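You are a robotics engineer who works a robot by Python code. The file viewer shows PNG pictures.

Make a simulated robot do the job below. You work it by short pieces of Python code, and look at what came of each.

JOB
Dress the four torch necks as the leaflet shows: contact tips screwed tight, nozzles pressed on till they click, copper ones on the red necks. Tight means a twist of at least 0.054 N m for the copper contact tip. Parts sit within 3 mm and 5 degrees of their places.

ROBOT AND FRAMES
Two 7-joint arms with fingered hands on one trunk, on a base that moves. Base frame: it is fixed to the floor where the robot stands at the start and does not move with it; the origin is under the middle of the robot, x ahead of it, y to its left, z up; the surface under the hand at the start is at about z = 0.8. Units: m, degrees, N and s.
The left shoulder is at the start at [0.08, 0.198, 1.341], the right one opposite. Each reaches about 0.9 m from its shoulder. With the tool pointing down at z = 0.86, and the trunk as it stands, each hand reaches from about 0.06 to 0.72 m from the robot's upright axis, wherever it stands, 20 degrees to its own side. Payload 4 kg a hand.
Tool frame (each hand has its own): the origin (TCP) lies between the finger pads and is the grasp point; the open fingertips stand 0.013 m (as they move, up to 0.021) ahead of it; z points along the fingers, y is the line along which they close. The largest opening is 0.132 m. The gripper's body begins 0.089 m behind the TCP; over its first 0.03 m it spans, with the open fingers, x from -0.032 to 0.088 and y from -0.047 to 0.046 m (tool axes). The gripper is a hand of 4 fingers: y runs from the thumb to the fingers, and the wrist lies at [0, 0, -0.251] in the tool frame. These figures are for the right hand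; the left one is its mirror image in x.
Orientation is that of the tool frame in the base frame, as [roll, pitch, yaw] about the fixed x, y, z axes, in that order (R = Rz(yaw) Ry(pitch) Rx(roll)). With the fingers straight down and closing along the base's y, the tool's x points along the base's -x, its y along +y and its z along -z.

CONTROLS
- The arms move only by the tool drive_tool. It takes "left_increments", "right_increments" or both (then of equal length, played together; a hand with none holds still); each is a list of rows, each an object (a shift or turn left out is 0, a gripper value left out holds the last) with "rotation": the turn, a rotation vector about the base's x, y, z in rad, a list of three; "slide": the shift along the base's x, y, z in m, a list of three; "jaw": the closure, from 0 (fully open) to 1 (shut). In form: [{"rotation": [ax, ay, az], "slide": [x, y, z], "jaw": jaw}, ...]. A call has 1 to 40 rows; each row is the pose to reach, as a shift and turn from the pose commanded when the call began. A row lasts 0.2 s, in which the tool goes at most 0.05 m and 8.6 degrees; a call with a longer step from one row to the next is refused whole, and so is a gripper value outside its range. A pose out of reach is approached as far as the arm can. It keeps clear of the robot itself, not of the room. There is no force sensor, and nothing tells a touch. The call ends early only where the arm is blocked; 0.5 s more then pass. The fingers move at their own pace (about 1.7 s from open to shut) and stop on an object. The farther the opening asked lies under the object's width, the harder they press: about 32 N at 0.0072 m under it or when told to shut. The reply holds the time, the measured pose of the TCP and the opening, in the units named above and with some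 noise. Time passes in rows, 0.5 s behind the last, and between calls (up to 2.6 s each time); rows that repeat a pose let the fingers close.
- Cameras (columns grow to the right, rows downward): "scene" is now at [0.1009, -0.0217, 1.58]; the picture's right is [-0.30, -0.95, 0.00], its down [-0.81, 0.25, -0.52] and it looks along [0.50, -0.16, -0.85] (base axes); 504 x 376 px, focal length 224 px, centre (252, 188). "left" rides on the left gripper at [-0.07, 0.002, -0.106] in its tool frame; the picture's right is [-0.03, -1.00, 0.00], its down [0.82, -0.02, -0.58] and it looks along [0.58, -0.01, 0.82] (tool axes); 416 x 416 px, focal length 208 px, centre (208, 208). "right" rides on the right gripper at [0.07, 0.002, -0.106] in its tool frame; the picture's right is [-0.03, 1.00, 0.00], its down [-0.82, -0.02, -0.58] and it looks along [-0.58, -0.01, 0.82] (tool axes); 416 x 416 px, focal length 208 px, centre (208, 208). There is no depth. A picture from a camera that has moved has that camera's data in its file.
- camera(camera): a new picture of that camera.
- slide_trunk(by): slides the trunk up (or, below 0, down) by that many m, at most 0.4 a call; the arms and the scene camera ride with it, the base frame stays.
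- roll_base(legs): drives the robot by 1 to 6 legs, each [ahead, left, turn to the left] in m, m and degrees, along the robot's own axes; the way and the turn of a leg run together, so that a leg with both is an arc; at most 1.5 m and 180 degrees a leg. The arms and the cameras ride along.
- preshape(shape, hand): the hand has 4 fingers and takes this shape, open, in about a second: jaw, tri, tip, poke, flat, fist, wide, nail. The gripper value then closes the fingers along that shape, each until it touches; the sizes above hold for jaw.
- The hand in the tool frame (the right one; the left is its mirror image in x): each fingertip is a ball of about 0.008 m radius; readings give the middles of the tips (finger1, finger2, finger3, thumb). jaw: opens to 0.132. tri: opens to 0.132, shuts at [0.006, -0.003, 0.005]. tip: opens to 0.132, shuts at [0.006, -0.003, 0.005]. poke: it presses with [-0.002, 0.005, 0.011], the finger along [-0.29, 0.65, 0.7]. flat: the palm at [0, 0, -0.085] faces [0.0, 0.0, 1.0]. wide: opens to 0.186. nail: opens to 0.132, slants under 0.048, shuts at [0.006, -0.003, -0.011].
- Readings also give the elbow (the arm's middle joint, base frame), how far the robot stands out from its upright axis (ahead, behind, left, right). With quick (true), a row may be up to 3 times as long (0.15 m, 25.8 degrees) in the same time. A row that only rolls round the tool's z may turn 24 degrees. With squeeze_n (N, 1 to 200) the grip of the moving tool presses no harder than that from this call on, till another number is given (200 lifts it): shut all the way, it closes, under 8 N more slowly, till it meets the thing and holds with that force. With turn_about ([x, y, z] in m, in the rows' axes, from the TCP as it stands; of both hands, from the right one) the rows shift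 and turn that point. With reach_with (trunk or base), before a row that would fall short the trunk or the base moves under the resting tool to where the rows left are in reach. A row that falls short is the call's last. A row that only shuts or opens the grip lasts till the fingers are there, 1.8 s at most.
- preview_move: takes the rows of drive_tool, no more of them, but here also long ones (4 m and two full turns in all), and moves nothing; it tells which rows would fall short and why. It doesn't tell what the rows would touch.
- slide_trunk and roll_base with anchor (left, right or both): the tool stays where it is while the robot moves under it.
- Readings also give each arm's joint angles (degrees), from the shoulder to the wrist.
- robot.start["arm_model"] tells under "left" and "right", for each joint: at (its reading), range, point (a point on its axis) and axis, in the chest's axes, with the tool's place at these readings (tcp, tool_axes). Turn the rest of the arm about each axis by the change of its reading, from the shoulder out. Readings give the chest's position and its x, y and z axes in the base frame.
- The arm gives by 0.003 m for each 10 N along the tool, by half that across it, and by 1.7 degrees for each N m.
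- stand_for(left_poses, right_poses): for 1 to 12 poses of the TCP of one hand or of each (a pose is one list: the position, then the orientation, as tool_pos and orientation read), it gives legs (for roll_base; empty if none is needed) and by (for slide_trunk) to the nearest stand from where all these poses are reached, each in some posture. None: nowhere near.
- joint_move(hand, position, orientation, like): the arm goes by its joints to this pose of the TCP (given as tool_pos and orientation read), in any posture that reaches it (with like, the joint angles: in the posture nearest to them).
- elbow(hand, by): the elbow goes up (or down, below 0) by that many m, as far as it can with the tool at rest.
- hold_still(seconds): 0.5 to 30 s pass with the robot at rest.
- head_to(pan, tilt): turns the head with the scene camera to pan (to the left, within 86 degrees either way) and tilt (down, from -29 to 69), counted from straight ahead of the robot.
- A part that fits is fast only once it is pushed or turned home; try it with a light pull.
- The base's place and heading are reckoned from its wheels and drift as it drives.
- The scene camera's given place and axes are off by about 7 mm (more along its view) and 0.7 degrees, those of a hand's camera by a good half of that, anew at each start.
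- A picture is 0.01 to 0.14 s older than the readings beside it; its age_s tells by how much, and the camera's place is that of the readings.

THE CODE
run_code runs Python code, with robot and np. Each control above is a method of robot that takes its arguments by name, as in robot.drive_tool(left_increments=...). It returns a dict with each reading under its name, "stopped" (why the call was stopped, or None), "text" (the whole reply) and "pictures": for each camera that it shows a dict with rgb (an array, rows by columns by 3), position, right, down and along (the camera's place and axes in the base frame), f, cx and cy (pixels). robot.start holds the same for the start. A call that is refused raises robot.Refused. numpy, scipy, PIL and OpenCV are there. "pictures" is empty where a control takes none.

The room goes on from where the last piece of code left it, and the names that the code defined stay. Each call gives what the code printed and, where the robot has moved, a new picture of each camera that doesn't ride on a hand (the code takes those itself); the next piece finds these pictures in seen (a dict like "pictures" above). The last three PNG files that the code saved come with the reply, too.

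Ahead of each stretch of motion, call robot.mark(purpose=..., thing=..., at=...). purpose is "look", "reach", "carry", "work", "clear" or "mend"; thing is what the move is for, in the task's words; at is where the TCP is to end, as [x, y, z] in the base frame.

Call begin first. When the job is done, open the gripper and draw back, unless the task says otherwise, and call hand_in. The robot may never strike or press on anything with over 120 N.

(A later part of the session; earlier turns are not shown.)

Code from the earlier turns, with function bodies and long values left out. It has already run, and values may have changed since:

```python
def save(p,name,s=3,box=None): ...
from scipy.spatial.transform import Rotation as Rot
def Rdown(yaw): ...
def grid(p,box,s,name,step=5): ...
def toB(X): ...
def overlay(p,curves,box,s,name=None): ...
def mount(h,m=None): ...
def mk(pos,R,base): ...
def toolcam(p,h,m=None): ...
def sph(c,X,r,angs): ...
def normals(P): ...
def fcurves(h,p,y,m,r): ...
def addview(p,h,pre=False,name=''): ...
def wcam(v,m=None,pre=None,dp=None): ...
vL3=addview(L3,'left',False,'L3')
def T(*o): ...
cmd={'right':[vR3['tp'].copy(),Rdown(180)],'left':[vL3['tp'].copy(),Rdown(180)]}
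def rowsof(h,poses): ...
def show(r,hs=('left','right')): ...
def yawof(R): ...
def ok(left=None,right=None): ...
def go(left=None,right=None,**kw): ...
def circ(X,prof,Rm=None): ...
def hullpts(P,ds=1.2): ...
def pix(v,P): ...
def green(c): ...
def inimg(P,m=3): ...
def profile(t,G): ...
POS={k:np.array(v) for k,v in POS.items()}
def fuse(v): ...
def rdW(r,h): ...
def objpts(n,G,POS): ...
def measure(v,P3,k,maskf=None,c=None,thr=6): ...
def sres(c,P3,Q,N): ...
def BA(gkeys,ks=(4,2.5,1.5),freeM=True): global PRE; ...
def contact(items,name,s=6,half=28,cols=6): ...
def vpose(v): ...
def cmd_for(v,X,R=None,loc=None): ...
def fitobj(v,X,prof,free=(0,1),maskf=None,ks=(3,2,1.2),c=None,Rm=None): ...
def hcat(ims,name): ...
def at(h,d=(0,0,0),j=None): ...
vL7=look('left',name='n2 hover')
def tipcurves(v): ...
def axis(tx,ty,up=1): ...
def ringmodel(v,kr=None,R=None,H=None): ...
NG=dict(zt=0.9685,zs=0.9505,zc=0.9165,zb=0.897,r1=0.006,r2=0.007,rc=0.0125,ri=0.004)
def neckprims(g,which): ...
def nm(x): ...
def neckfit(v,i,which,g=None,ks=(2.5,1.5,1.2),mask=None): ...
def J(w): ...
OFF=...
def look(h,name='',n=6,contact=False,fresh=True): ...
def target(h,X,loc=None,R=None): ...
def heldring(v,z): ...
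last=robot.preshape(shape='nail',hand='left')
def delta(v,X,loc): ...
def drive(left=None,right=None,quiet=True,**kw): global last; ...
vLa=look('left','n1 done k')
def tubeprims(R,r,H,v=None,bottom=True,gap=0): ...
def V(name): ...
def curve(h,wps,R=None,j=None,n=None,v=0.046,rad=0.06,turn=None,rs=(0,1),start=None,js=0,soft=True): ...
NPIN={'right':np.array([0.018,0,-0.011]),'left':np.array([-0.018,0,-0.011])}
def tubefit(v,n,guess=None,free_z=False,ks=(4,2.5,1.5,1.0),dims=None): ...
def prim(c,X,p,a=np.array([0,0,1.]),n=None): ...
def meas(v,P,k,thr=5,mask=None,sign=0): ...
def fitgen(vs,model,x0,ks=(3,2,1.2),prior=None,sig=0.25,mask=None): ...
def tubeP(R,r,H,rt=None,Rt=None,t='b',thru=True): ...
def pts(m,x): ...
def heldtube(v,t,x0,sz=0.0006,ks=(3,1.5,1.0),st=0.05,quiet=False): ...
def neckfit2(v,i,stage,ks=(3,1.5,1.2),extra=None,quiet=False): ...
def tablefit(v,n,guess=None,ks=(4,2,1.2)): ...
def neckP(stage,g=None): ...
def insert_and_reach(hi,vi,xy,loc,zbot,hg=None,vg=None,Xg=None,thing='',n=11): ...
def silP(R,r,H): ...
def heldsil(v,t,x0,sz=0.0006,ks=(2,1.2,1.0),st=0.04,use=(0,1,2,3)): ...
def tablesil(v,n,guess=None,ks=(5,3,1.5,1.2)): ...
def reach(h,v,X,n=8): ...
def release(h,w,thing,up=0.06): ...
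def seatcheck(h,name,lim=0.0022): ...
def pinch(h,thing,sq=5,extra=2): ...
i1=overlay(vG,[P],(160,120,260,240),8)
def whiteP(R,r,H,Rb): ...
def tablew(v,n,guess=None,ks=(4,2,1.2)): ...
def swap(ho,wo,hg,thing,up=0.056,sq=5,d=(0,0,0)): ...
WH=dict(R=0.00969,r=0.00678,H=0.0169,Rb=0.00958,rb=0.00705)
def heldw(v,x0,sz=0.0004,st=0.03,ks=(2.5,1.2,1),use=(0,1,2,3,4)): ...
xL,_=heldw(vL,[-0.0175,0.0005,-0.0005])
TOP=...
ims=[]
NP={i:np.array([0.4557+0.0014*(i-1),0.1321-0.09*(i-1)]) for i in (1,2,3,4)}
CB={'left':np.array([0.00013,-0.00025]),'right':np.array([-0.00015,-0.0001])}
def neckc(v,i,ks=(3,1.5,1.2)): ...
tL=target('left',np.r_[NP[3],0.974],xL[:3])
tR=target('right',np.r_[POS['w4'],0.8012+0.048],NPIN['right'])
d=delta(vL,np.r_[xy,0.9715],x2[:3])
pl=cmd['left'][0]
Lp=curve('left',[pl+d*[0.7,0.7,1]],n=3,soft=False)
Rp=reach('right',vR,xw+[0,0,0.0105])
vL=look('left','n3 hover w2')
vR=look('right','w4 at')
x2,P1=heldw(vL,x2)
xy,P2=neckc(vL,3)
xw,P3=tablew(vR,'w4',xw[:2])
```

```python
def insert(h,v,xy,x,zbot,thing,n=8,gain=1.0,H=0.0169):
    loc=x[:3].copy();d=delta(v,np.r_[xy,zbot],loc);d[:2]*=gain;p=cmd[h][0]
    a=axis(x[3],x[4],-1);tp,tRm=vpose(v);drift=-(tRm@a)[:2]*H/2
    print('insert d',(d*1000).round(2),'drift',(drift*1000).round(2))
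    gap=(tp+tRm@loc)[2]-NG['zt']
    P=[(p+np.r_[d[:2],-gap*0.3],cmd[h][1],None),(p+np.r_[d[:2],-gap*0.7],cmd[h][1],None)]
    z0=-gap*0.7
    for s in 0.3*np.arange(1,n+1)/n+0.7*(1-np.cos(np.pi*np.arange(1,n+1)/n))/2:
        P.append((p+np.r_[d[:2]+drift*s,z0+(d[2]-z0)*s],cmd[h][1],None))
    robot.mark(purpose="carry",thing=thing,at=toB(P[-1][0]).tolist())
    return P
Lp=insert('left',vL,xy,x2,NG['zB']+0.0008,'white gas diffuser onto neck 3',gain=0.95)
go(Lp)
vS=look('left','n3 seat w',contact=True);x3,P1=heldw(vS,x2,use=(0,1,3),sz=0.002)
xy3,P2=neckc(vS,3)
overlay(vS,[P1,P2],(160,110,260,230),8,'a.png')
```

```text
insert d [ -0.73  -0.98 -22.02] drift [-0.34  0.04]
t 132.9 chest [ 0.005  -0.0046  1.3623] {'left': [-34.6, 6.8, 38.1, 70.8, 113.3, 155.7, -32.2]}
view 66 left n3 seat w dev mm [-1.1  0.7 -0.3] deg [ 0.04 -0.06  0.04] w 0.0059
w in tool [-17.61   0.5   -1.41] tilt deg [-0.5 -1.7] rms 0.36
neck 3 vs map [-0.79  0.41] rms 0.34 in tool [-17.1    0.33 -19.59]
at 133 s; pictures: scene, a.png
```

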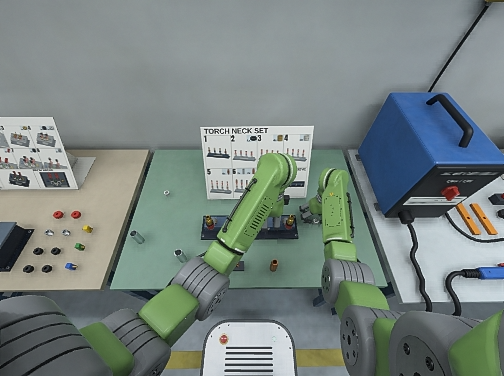

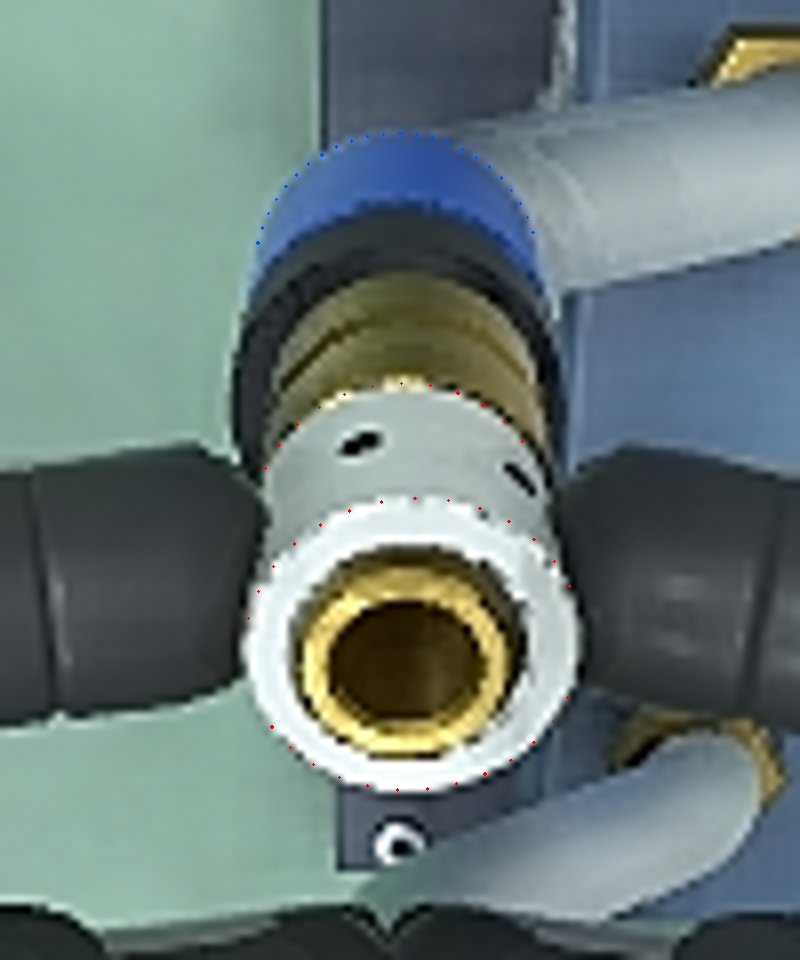

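```python
swap('left',0.030,'right','white gas diffuser for neck 4',up=0.036)
vR=look('right','w4 lifted');vLd=look('left','n3 done w')
xR,P1=heldw(vR,[0.018,0.0003,-0.0008])
hcat([overlay(vR,[P1],(160,120,260,240),8),grid(vLd,(160,100,260,220),8,None)],'a.png')
def Rlean(yaw,lean,about=(0,1,0)): return Rot.from_rotvec(-np.radians(lean)*np.array(about,float)).as_matrix()@Rdown(yaw)
RL=Rlean(0,20);print(RL[:,2])
tR=target('right',np.r_[NP[4],0.9725],xR[:3]);pr=cmd['right'][0]
tL=target('left',np.r_[POS['w1'],0.8012+0.0105]-RL[:,2]*0.038,NPIN['left'],RL)
Lp=curve('left',[(0.49,0.10,0.992),(0.58,0.30,0.97),tL-RL[:,2]*0.05,tL],R=RL,n=26,rs=(0.15,0.85))
Rp=curve('right',[pr+[0,0.0,0.06],(0.51,-0.215,0.99),np.r_[tR[:2],0.988],tR],n=26,rad=[0.05,0.04,0.01])
print(ok(Lp,Rp));print(np.c_[np.array([p for p,_,_ in Lp]),np.array([p for p,_,_ in Rp])].round(3))
print(ok(Lp+curve('left',[tL+RL[:,2]*0.04],start=(tL,RL),n=4)))
```

```text
t 134.9 chest [ 0.0055 -0.0044  1.3623] {'left': [-34.6, 6.8, 38.0, 70.8, 113.4, 155.6, -32.2], 'right': [7.8, 11.8, 19.7, 61.5, 142.6, 113.6, 44.8]}
gap 0.0304
t 136.5 chest [ 0.0052 -0.0043  1.3623] {'left': [-34.5, 3.9, 50.3, 63.8, 106.1, 163.5, -39.6], 'right': [7.8, 8.8, 26.2, 65.1, 136.5, 124.5, 38.6]}
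view 67 right w4 lifted dev mm [-0.9  0.5 -0.9] deg [ 0.06 -0.06 -0.01] w 0.0052
view 68 left n3 done w dev mm [ 0.4  1.4 -0.9] deg [-0.   -0.01 -0.08] w 0.0288
w in tool [17.94  0.82 -0.82] tilt deg [-0.5 -0.8] rms 0.27
[ 0.342  -0.     -0.9397]
True
[[ 0.461 -0.059  0.985  0.541 -0.264  0.848]
 [ 0.463 -0.046  0.986  0.541 -0.264  0.854]
 [ 0.467 -0.027  0.987  0.54  -0.264  0.863]
 [ 0.471 -0.002  0.988  0.54  -0.263  0.874]
 [ 0.476  0.026  0.989  0.539 -0.261  0.888]
 [ 0.482  0.058  0.99   0.537 -0.258  0.902]
 [ 0.491  0.091  0.99   0.534 -0.254  0.917]
 [ 0.502  0.125  0.989  0.531 -0.248  0.931]
 [ 0.516  0.158  0.986  0.526 -0.24   0.946]
 [ 0.531  0.19   0.982  0.521 -0.233  0.959]
 [ 0.545  0.222  0.979  0.516 -0.223  0.971]
 [ 0.559  0.252  0.975  0.51  -0.212  0.98 ]
 [ 0.573  0.28   0.968  0.504 -0.2    0.986]
 [ 0.587  0.302  0.956  0.499 -0.188  0.989]
 [ 0.601  0.319  0.94   0.494 -0.177  0.989]
 [ 0.614  0.331  0.924  0.49  -0.167  0.989]
 [ 0.625  0.34   0.908  0.487 -0.158  0.989]
 [ 0.633  0.346  0.893  0.483 -0.15   0.988]
 [ 0.64   0.35   0.88   0.481 -0.144  0.987]
 [ 0.645  0.352  0.869  0.479 -0.14   0.984]
 [ 0.649  0.353  0.86   0.479 -0.138  0.98 ]
 [ 0.652  0.354  0.854  0.479 -0.138  0.976]
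 [ 0.654  0.354  0.849  0.479 -0.138  0.974]
 [ 0.655  0.354  0.846  0.479 -0.138  0.973]
 [ 0.655  0.354  0.844  0.479 -0.138  0.972]
 [ 0.656  0.354  0.843  0.479 -0.138  0.971]]
True
at 137 s; pictures: scene, a.png
```

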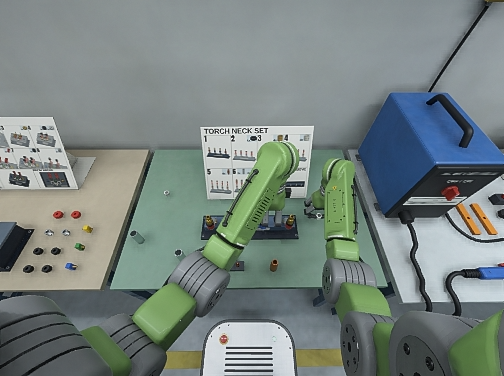

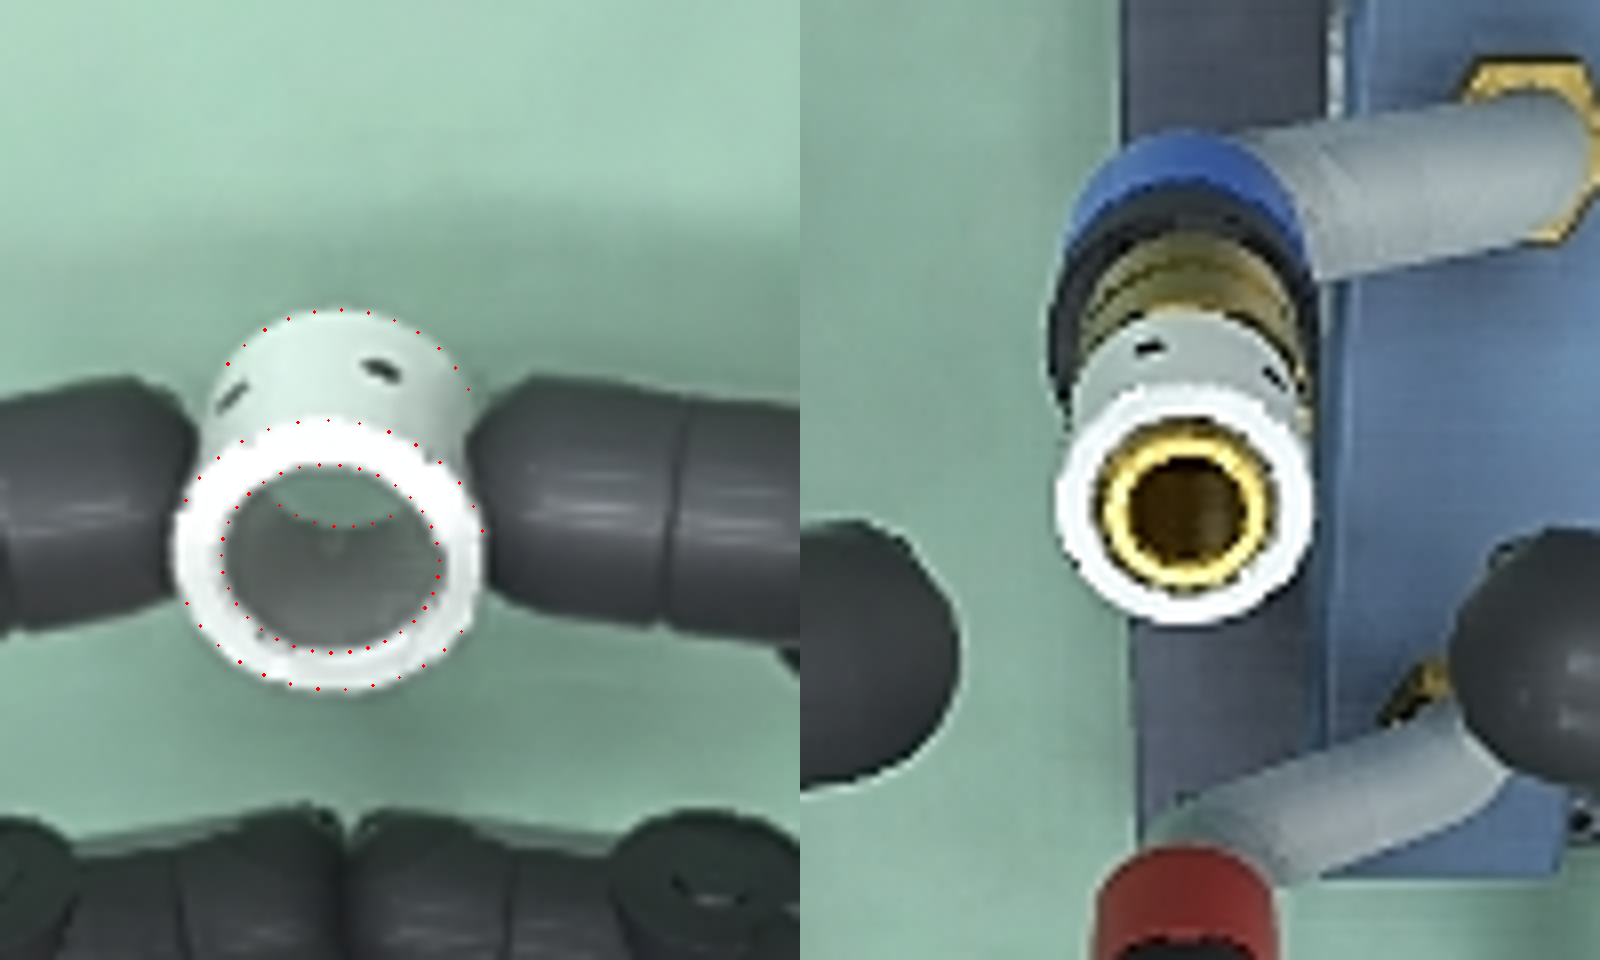

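```python
def tail(P,dz=0.002,k=4,dirn=None):
    """slow last stretch: the path ends dz short and creeps in over k rows"""
    p,R,j=P[-1];u=np.array([0,0,1.]) if dirn is None else -np.asarray(dirn)
    n=len(P);out=[(q+u*dz*min(1,(i+1)/(n*0.7)),R_,j_) for i,(q,R_,j_) in enumerate(P)]
    return out+[(p+u*dz*(1-(i+1)/k)**1.5,R,None) for i in range(k)]
robot.mark(purpose="carry",thing="white gas diffuser onto neck 4",at=toB(tR).tolist())
go(Lp,tail(Rp))
vR=look('right','n4 hover w');vL=look('left','w1 hover')
x2,P1=heldw(vR,xR);xy,P2=neckc(vR,4);xw,P3=tablew(vL,'w1')
hcat([overlay(vR,[P1,P2],(160,100,260,220),8),overlay(vL,[P3],(160,100,260,220),8)],'a.png')
```

```text
t 143.3 chest [ 0.0059 -0.0022  1.361 ] {'left': [18.1, 23.5, 16.8, 52.2, 160.9, 87.1, 45.6], 'right': [-9.0, -13.6, 61.7, 69.7, 106.9, 162.7, 25.9]}
view 69 right n4 hover w dev mm [-2.   0.9  0.1] deg [ 0.01  0.18 -0.  ] w 0.0052
view 70 left w1 hover dev mm [-0.   0.4 -1.1] deg [-0.04 -0.2   0.09] w 0.0288
w in tool [17.92  0.79 -0.63] tilt deg [-0.6 -0.4] rms 0.28
neck 4 vs map [-0.2   0.08] rms 0.13 in tool [16.97  0.41  3.27]
w1 [650.  353.1 801.2] rms 0.32 in tool [-19.1   0.1  37.1]
at 143 s; pictures: scene, a.png
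```

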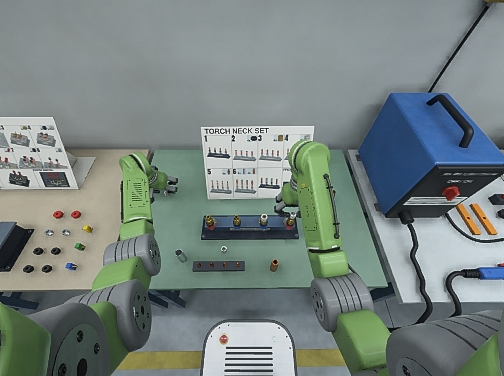

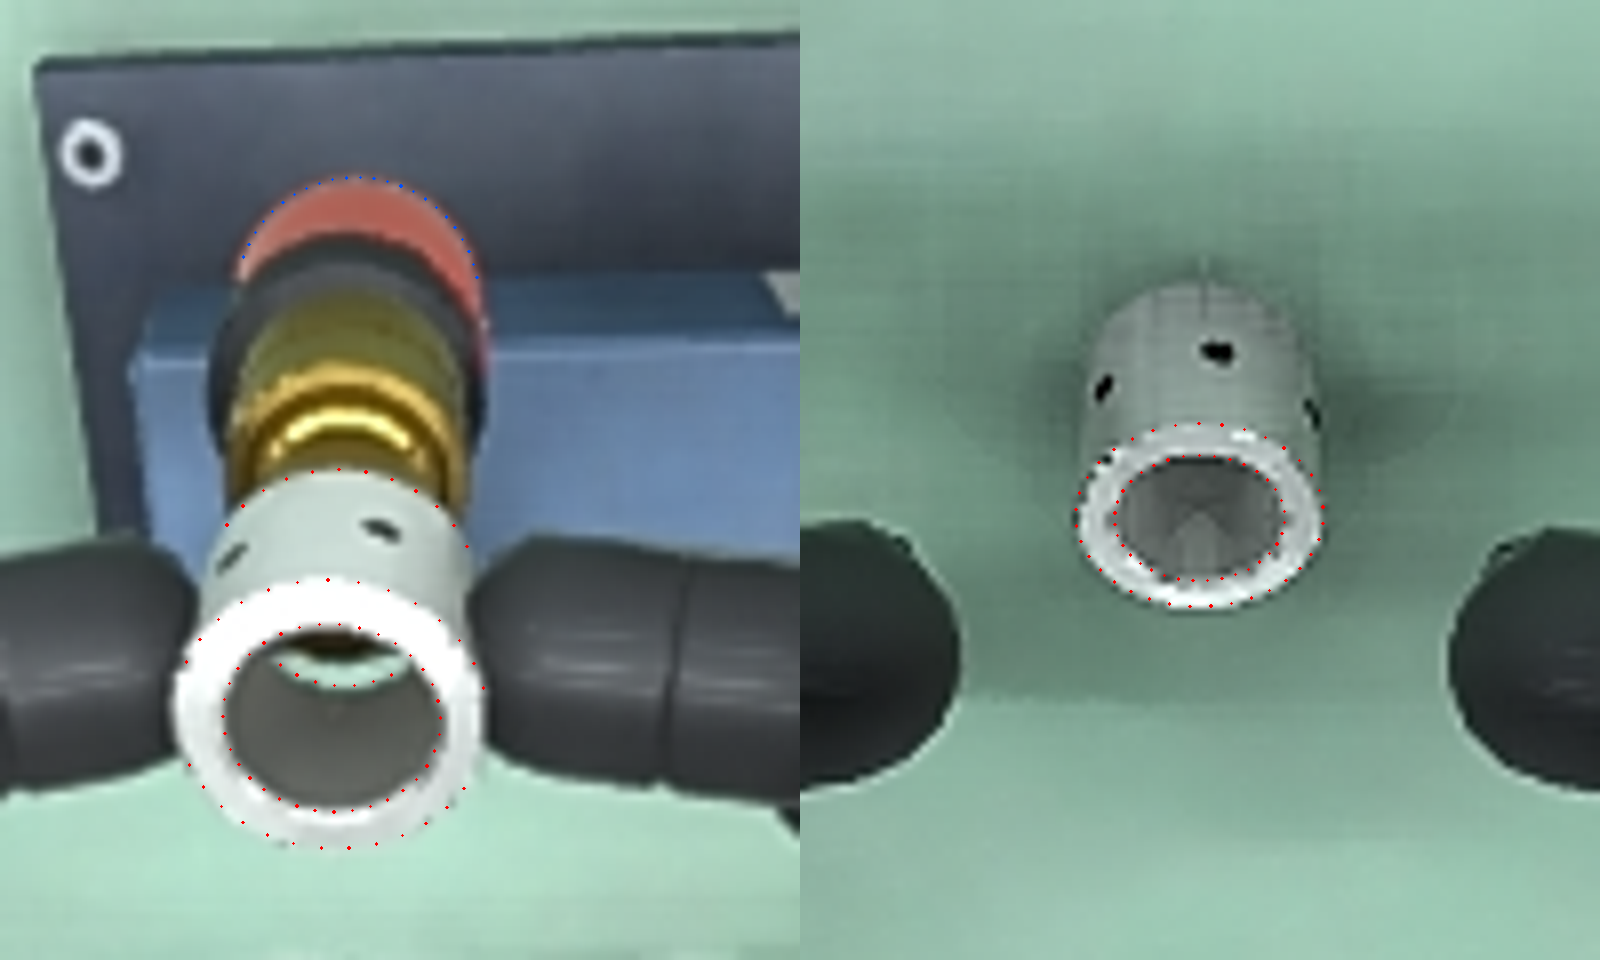

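```python
def reachl(h,v,X,n=8):
    d=delta(v,X,NPIN[h]);p=cmd[h][0];z=cmd[h][1][:,2];print('reach d',(d*1000).round(1))
    lat=d-z*(d@z);assert np.linalg.norm(lat)<0.007
    return curve(h,[p+lat+z*0.012,p+d],n=n)
def ease_in(h,v,xy,x,z=0.9700,gain=0.7,n=4):
    d=delta(v,np.r_[xy,z],x[:3]);print('ease d',(d*1000).round(2))
    return curve(h,[cmd[h][0]+d*[gain,gain,1]],n=n,soft=False)
Lp=reachl('left',vL,xw+[0,0,0.0105]);Rp=ease_in('right',vR,xy,x2,n=8)
robot.mark(purpose="carry",thing="white gas diffuser onto neck 4",at=toB(Rp[-1][0]).tolist())
go(Lp,Rp)
vR=look('right','n4 hover w2');vL=look('left','w1 at')
x2,P1=heldw(vR,x2);xy,P2=neckc(vR,4);xw,P3=tablew(vL,'w1',xw[:2])
i1=overlay(vR,[P1,P2],(160,100,260,220),6);i2=overlay(vL,[P3],(160,100,260,220),6)
d=delta(vR,np.r_[xy,0.97],x2[:3]);assert np.abs(d[:2]).max()<0.0015,d
go(right=insert('right',vR,xy,x2,NG['zB']+0.0008,'white gas diffuser onto neck 4',gain=0.9))
vS=look('right','n4 seat w',contact=True);x3,P1=heldw(vS,x2,use=(0,1,3),sz=0.002);xy3,P2=neckc(vS,4)
hcat([i1,i2,overlay(vS,[P1,P2],(160,110,260,230),6)],'a.png')
```

```text
reach d [ 15.4  -0.2 -35.1]
ease d [ 0.94 -0.37 -2.4 ]
t 145.1 chest [ 0.0059 -0.0026  1.3565] {'left': [17.6, 31.4, 6.9, 47.9, 164.0, 79.1, 48.4], 'right': [-8.9, -17.5, 71.0, 61.3, 115.5, 153.1, 34.5]}
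EXTRA ['left hand out of reach, approached as far as the arm can: row 7 (row 7: joint 5 at its end (1 is at the shoulder); short by 0.004 m and 0.0 degrees)'] None
Traceback (most recent call last):
  File "code55", line 11, in <module>
    go(Lp,Rp)
    ~~^^^^^^^
  File "code14", line 51, in go
    return drive(left,right,**kw)
  File "code30", line 16, in drive
    print('EXTRA',extra,r['stopped']);raise RuntimeError('move did not end as planned')
                                      ^^^^^^^^^^^^^^^^^^^^^^^^^^^^^^^^^^^^^^^^^^^^^^^^^
RuntimeError: move did not end as planned
at 145 s; pictures: scene
```

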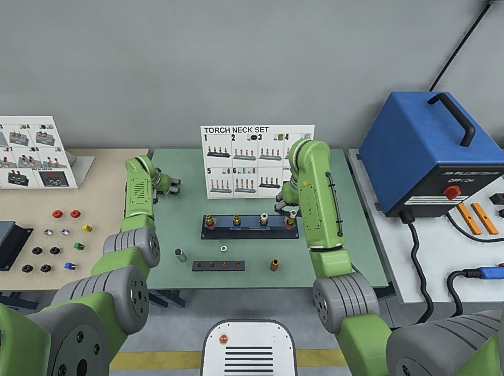

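```python
show(last)
cmd['right']=[Rp[6][0].copy(),Rp[6][1]]
vR=look('right','n4 hover w2');vL=look('left','w1 short',contact=True)
cmd['left']=[vL['tp']-OFF['left'][0],RL]
x2,P1=heldw(vR,x2);xy,P2=neckc(vR,4);xw,P3=tablew(vL,'w1',xw[:2])
hcat([overlay(vR,[P1,P2],(160,100,260,220),6),overlay(vL,[P3],(160,100,260,220),6)],'a.png')
for ln in (17,14,11):
    R_=Rlean(0,ln);t=target('left',xw+[0,0,0.0105],NPIN['left'],R_)
    print(ln,ok(curve('left',[t],R=R_,n=4)),ok(curve('left',[t+[0,0,-0.01]],R=R_,n=4)))
```

```text
t 145.1 stopped None chest [ 0.0059 -0.0026  1.3565]
left [0.6691 0.3538 0.8102] w 0.0288 err mm [-2.1  0.2  2.2] deg [ 0.   -0.   -0.15] q [17.6, 31.4, 6.9, 47.9, 164.0, 79.1, 48.4]
   tips [[-0.0183, 0.0235, -0.0113], [0.0175, 0.0227, -0.0095], [0.018, -0.0235, -0.0097], [-0.0191, -0.0225, -0.0102]]
right [ 0.4779 -0.137   0.97  ] w 0.0052 err mm [-1.4  1.7  1.2] deg [ 0.    0.2  -0.05] q [-8.9, -17.5, 71.0, 61.3, 115.5, 153.1, 34.5]
   tips [[0.0179, 0.0149, -0.0112], [-0.018, 0.0061, -0.0092], [-0.0179, -0.0062, -0.0104], [0.0183, -0.0151, -0.0098]]
view 71 right n4 hover w2 dev mm [-0.   0.8  0.9] deg [-0.09  0.1  -0.04] w 0.0052
view 72 left w1 short dev mm [-1.6  0.9  2. ] deg [ 0.03 -0.14  0.07] w 0.0288
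w in tool [17.84  0.74 -0.54] tilt deg [-0.5 -0.5] rms 0.26
neck 4 vs map [-0.19  0.13] rms 0.12 in tool [18.75  0.74  1.44]
w1 [649.1 353.8 801.2] rms 0.44 in tool [-21.9  -0.1   1.6]
17 True True
14 True True
11 True True
at 145 s; pictures: scene, a.png
```

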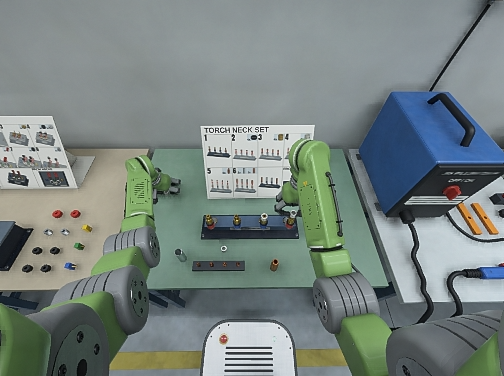

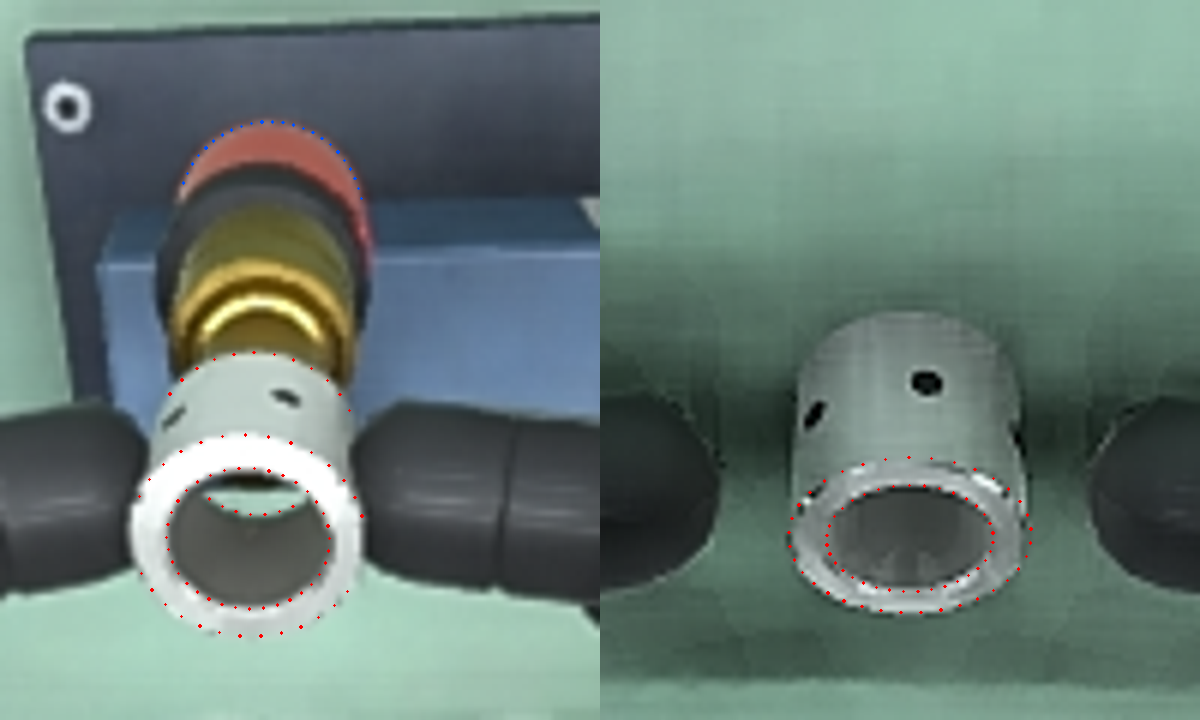

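```python
go(right=insert('right',vR,xy,x2,NG['zB']+0.0008,'white gas diffuser onto neck 4',gain=0.8))
vS=look('right','n4 seat w',contact=True);x3,P1=heldw(vS,x2,use=(0,1,3),sz=0.002);xy3,P2=neckc(vS,4)
i1=overlay(vS,[P1,P2],(160,110,260,230),7)
RL=Rlean(0,16);tp,tRm=vpose(vL)
t=xw+[0.0003,0,0.0105]-RL@NPIN['left']-(tp-cmd['left'][0])
robot.mark(purpose="reach",thing="white gas diffuser",at=toB(t).tolist())
go(left=curve('left',[t],R=RL,n=4,soft=False))
vL=look('left','w1 at',contact=True);xw,P3=tablew(vL,'w1',xw[:2]);tp,tRm=vpose(vL);print('pinch - axis',(tp+tRm@NPIN['left']-xw)*1000)
hcat([i1,overlay(vL,[P3],(160,110,260,230),7)],'a.png')
```

```text
insert d [ -0.73   0.01 -21.18] drift [-0.08  0.07]
t 147.2 chest [ 0.0057 -0.0027  1.3565] {'right': [-8.9, -17.2, 67.0, 63.2, 119.4, 148.5, 38.4]}
view 73 right n4 seat w dev mm [-1.6  0.2  1. ] deg [-0.01  0.08  0.04] w 0.0055
w in tool [17.85  0.76 -1.56] tilt deg [ 0.6 -0.1] rms 0.29
neck 4 vs map [-1.32  0.02] rms 0.13 in tool [ 17.48   0.81 -19.25]
t 148.2 chest [ 0.0058 -0.0029  1.3565] {'left': [17.1, 37.4, 4.2, 41.6, 162.4, 80.1, 48.8]}
view 74 left w1 at dev mm [ 0.  -0.9  1.4] deg [-0.08 -0.13  0.18] w 0.0288
w1 [649.7 353.1 801.2] rms 0.36 in tool [-21.   -0.2   0.5]
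pinch - axis [-0.2579 -0.1878 11.8791]
at 148 s; pictures: scene, a.png
```

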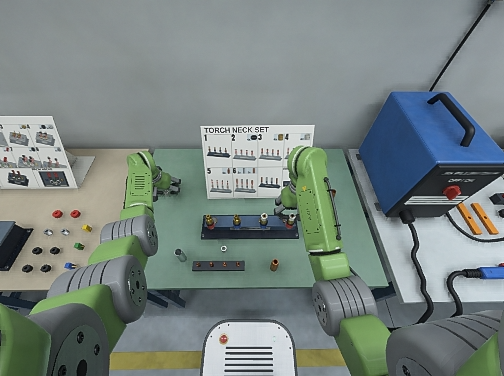

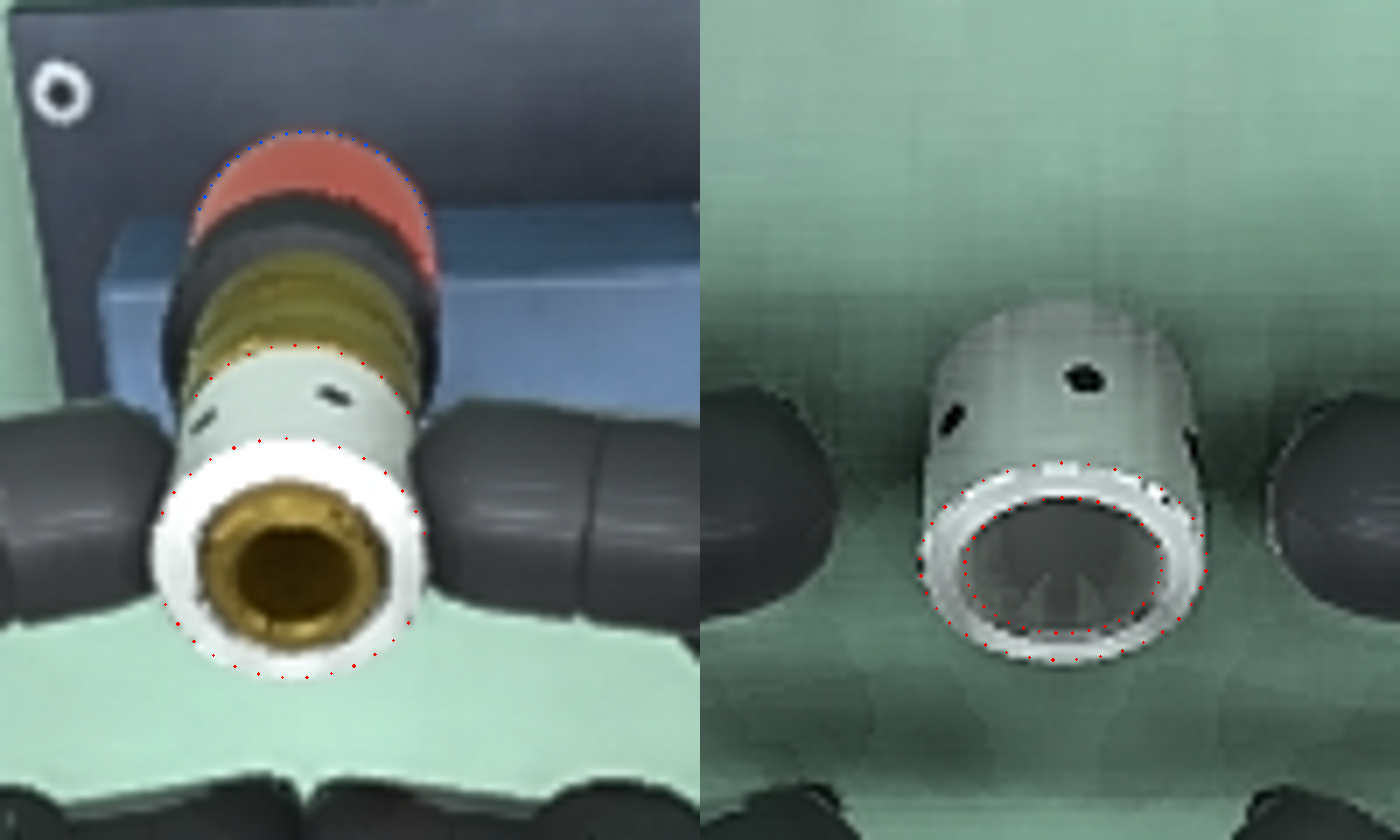

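```python
swap('right',0.030,'left','white gas diffuser for neck 1',up=0.036,d=(0.0002,0,-0.001))
vL=look('left','w1 lifted');vRd=look('right','n4 done w')
def up_in_tool(v):
    u=v['cmd'][1].T@np.array([0,0,1.]);return np.array([u[0],u[1]])/-u[2]
tp,tRm=vpose(V('w1 at'));l=tRm.T@(xw-tp)
xL,P1=heldw(vL,np.r_[l+[0.0003,0,-0.001],up_in_tool(vL)],sz=0.0007,use=(0,1,2,3));print(np.degrees(up_in_tool(vL)))
hcat([overlay(vL,[P1],(160,120,260,240),8),grid(vRd,(160,100,260,220),8,None)],'a.png')
hcat([grid(vLa,(80,35,150,175),7,None),grid(vL7,(80,0,150,140),7,None),grid(vL3,(295,100,375,240),7,None)],'b.png')
```

```text
t 150.2 chest [ 0.006  -0.0027  1.3565] {'left': [17.0, 37.5, 4.0, 41.4, 162.5, 79.8, 48.9], 'right': [-9.0, -17.2, 66.7, 63.3, 119.6, 148.3, 38.6]}
gap 0.0309
t 151.8 chest [ 0.0051 -0.0028  1.3592] {'left': [17.1, 33.8, 7.7, 50.9, 157.6, 91.8, 45.1], 'right': [-8.8, -20.7, 79.8, 54.7, 117.7, 150.6, 36.5]}
view 75 left w1 lifted dev mm [-1.3 -0.9  1.6] deg [-0.14 -0.3   0.1 ] w 0.0073
view 76 right n4 done w dev mm [-0.7 -0.2 -1.2] deg [-0.06  0.1  -0.01] w 0.0293
w in tool [-20.12   0.06   1.68] tilt deg [17.1 -0.1] rms 0.34
[16.4293  0.    ]
at 152 s; pictures: scene, a.png, b.png
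```

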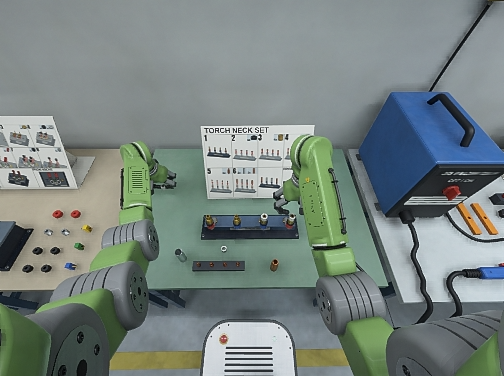

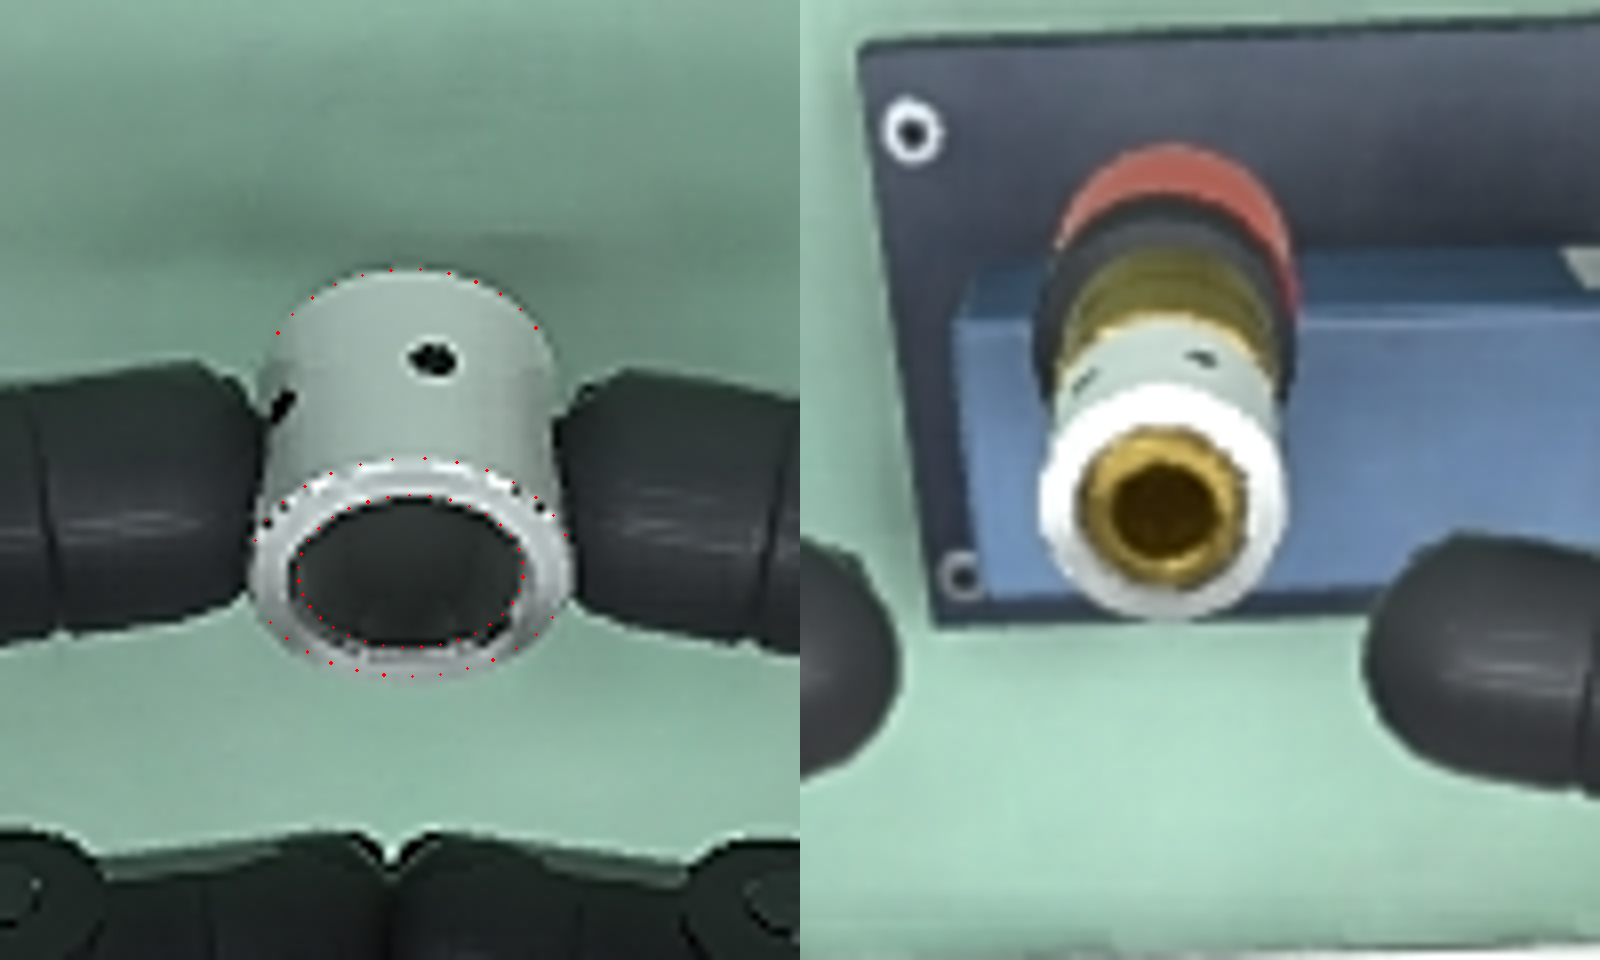

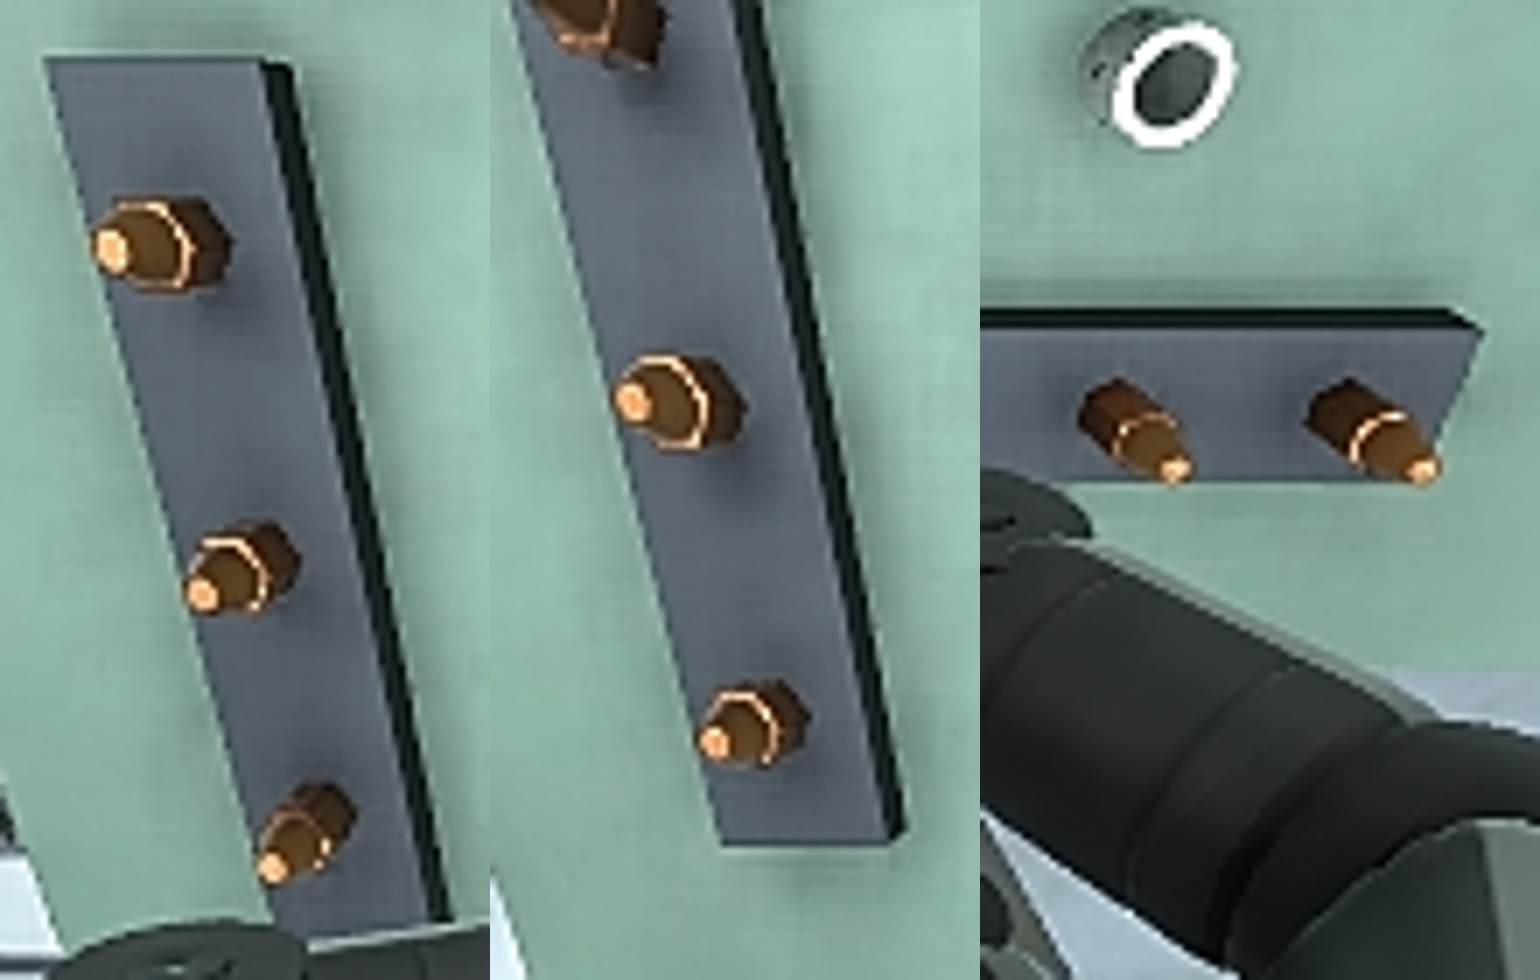

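```python
def handspheres(h,w,shape='nail'):
    S=[]
    zt=-0.011 if shape=='nail' else 0.005
    for sx in (1,-1):
        for sy in (1,-1):
            if shape=='nail': ch=[(w/2+0.008,-0.011,0.0085),(w/2+0.028,-0.024,0.011),(w/2*0.7+0.047,-0.051,0.014),(0.036,-0.095,0.016)]
            else: ch=[(w/2+0.008,0.005,0.0085),(w/2+0.021,-0.0155,0.011),(w/2*0.7+0.037,-0.047,0.014),(0.036,-0.095,0.016)]
            ch=np.array(ch)
            for a,b in zip(ch[:-1],ch[1:]):
                for t in (0,0.33,0.66,1): q=a+(b-a)*t;S.append((0.018*sx,q[0]*sy,q[1],q[2]))
    for x in (-0.02,0.02):
        for y in (-0.032,0,0.032):
            for z in (-0.10,-0.125): S.append((x,y,z,0.016))
    for x in (0.05,0.072):
        for y in (-0.012,0.012):
            for z in (-0.105,-0.125): S.append((x,y,z,0.016))
    for z in (-0.17,-0.21,-0.25): S.append((0,0,z,0.055))
    S=np.array(S)
    if h=='left': S[:,0]*=-1
    return S
TP={1:np.array([0.3428,0.1736]),2:np.array([0.3439,0.1286]),3:np.array([0.345,0.0836]),4:np.array([0.3461,0.0386])}
POS['sn1']=np.array([0.44,0.405]);POS['sn2']=np.array([0.371,0.237])
CYL={}
for i in NP:
    CYL['col%d'%i]=(NP[i],0.014,0.885,0.929);CYL['stack%d'%i]=(NP[i],0.0105,0.929,0.969);CYL['t%d'%i]=(TP[i],0.007,0.8,0.842)
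    CYL['pipe%d'%i]=(NP[i]+[0.025,0],0.025,0.8,0.89)
for n in ('sn1','sn2','cn','cn2'): CYL[n]=(POS[n],0.0125,0.8,0.872)
BOX={'table':([0.27,-0.47,0.7],[1.0,0.46,0.8012]),'block':([0.328,0.015,0.8],[0.362,0.197,0.815]),'plate':([0.449,-0.19,0.8],[0.54,0.185,0.81]),'bar':([0.478,-0.17,0.8],[0.525,0.165,0.84]),'welder':([0.52,-0.9,0.8],[1.0,-0.54,1.15])}
for k in range(12): z=0.8+0.025*k;BOX['card%d'%k]=([0.627+0.025*k*0.5,-0.245,z],[0.85,0.178,z+0.025])
def clear(h,P,w,skip=(),shape='nail',extra=None,top=4):
    S=handspheres(h,w,shape)
    if extra is not None: S=np.vstack([S,extra])
    best={}
    seq=[tuple(cmd[h])]+[(p,R) for p,R,_ in P]
    for i,((p0,Ra),(p1,Rb)) in enumerate(zip(seq[:-1],seq[1:])):
        rv=Rot.from_matrix(Rb@Ra.T).as_rotvec()
        for t in (0.25,0.5,0.75,1):
            X=S[:,:3]@(Rot.from_rotvec(rv*t).as_matrix()@Ra).T+p0+(p1-p0)*t+OFF[h][0]
            for n,(c,r,z0,z1) in CYL.items():
                if n in skip: continue
                d=(np.hypot(np.maximum(np.linalg.norm(X[:,:2]-c,axis=1)-r,0),np.maximum(np.maximum(z0-X[:,2],X[:,2]-z1),0))-S[:,3]).min()
                if d<best.get(n,(9,))[0]: best[n]=(d,i)
            for n,(lo,hi) in BOX.items():
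                if n in skip: continue
                d=(np.linalg.norm(np.maximum(np.maximum(np.array(lo)-X,X-np.array(hi)),0),axis=1)-S[:,3]).min()
                if d<best.get(n,(9,))[0]: best[n]=(d,i)
    o=sorted(best.items(),key=lambda t:t[1][0])[:top];print('clear',h,[(n,round(d*1000,1),i) for n,(d,i) in o]);return o[0][1][0]
RR=Rlean(180,18)
g=target('right',np.r_[POS['w3'],0.8012+0.0105],NPIN['right'],RR);tR=g-RR[:,2]*0.038
Rp=curve('right',[(0.42,-0.08,0.99),(0.385,0.05,0.96),tR-RR[:,2]*0.05,tR],R=RR,n=20,rs=(0,0.6))
full_=Rp+curve('right',[g],start=(tR,RR),n=5)
print(ok(right=full_));clear('right',full_,0.03,top=8)
```

```text
True
clear right [('table', np.float64(2.0), 24), ('plate', np.float64(7.0), 24), ('col1', np.float64(7.1), 23), ('col2', np.float64(7.3), 23), ('pipe1', np.float64(8.3), 24), ('pipe2', np.float64(10.3), 24), ('stack4', np.float64(19.3), 1), ('stack1', np.float64(20.5), 22)]
at 152 s; pictures: scene
```

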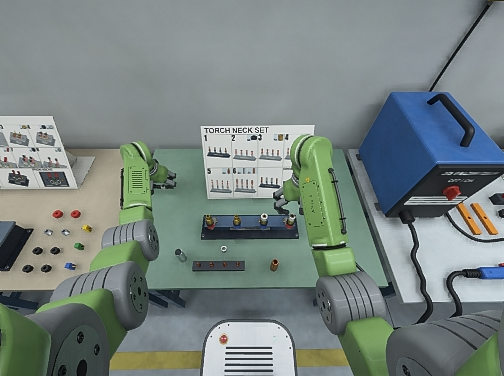

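```python
RR=Rlean(180,20)
g=target('right',np.r_[POS['w3'],0.8012+0.0105],NPIN['right'],RR);tR=g-RR[:,2]*0.038
Rp=curve('right',[(0.42,-0.08,0.99),(0.385,0.05,0.96),tR-RR[:,2]*0.05,tR],R=RR,n=20,rs=(0,0.6))
full_=Rp+curve('right',[g+[0,0,-0.002]],start=(tR,RR),n=5)
assert ok(right=full_);clear('right',full_,0.03,top=6)
robot.mark(purpose="reach",thing="white gas diffuser",at=toB(g).tolist())
go(right=Rp)
vR=look('right','w3 hover');xw,P3=tablew(vR,'w3');i1=overlay(vR,[P3],(160,100,260,220),7)
go(right=reachl('right',vR,xw+[0,0,0.0105]))
vR=look('right','w3 at');xw,P3=tablew(vR,'w3',xw[:2]);tp,tRm=vpose(vR);print('pinch - axis',(tp+tRm@NPIN['right']-xw)*1000)
hcat([i1,overlay(vR,[P3],(160,110,260,230),7)],'a.png');save(V('w3 hover'),'r.png',2.5)
```

```text
clear right [('table', np.float64(-0.0), 24), ('plate', np.float64(6.6), 24), ('pipe1', np.float64(9.0), 24), ('col1', np.float64(9.7), 23), ('col2', np.float64(10.0), 23), ('pipe2', np.float64(11.1), 24)]
t 156.0 chest [ 0.0051 -0.0019  1.3592] {'right': [-50.2, -10.0, 34.2, 77.3, 130.7, 107.0, 105.0]}
view 77 right w3 hover dev mm [-1.3  0.5 -0.5] deg [ 0.03 -0.05 -0.13] w 0.0292
w3 [404.7  91.6 801.2] rms 0.34 in tool [22.   0.4 36.4]
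reach d [ 12.4   0.4 -35.4]
t 157.9 chest [ 0.0052 -0.002   1.3592] {'right': [-48.8, -6.2, 29.0, 72.9, 134.5, 99.1, 108.7]}
view 78 right w3 at dev mm [ 0.3 -0.2  0.1] deg [ 0.03  0.07 -0.02] w 0.0292
w3 [405.   91.5 801.2] rms 0.59 in tool [22.2  0.3 -1. ]
pinch - axis [ 0.5526 -0.3091 10.8541]
at 158 s; pictures: scene, a.png, r.png
```

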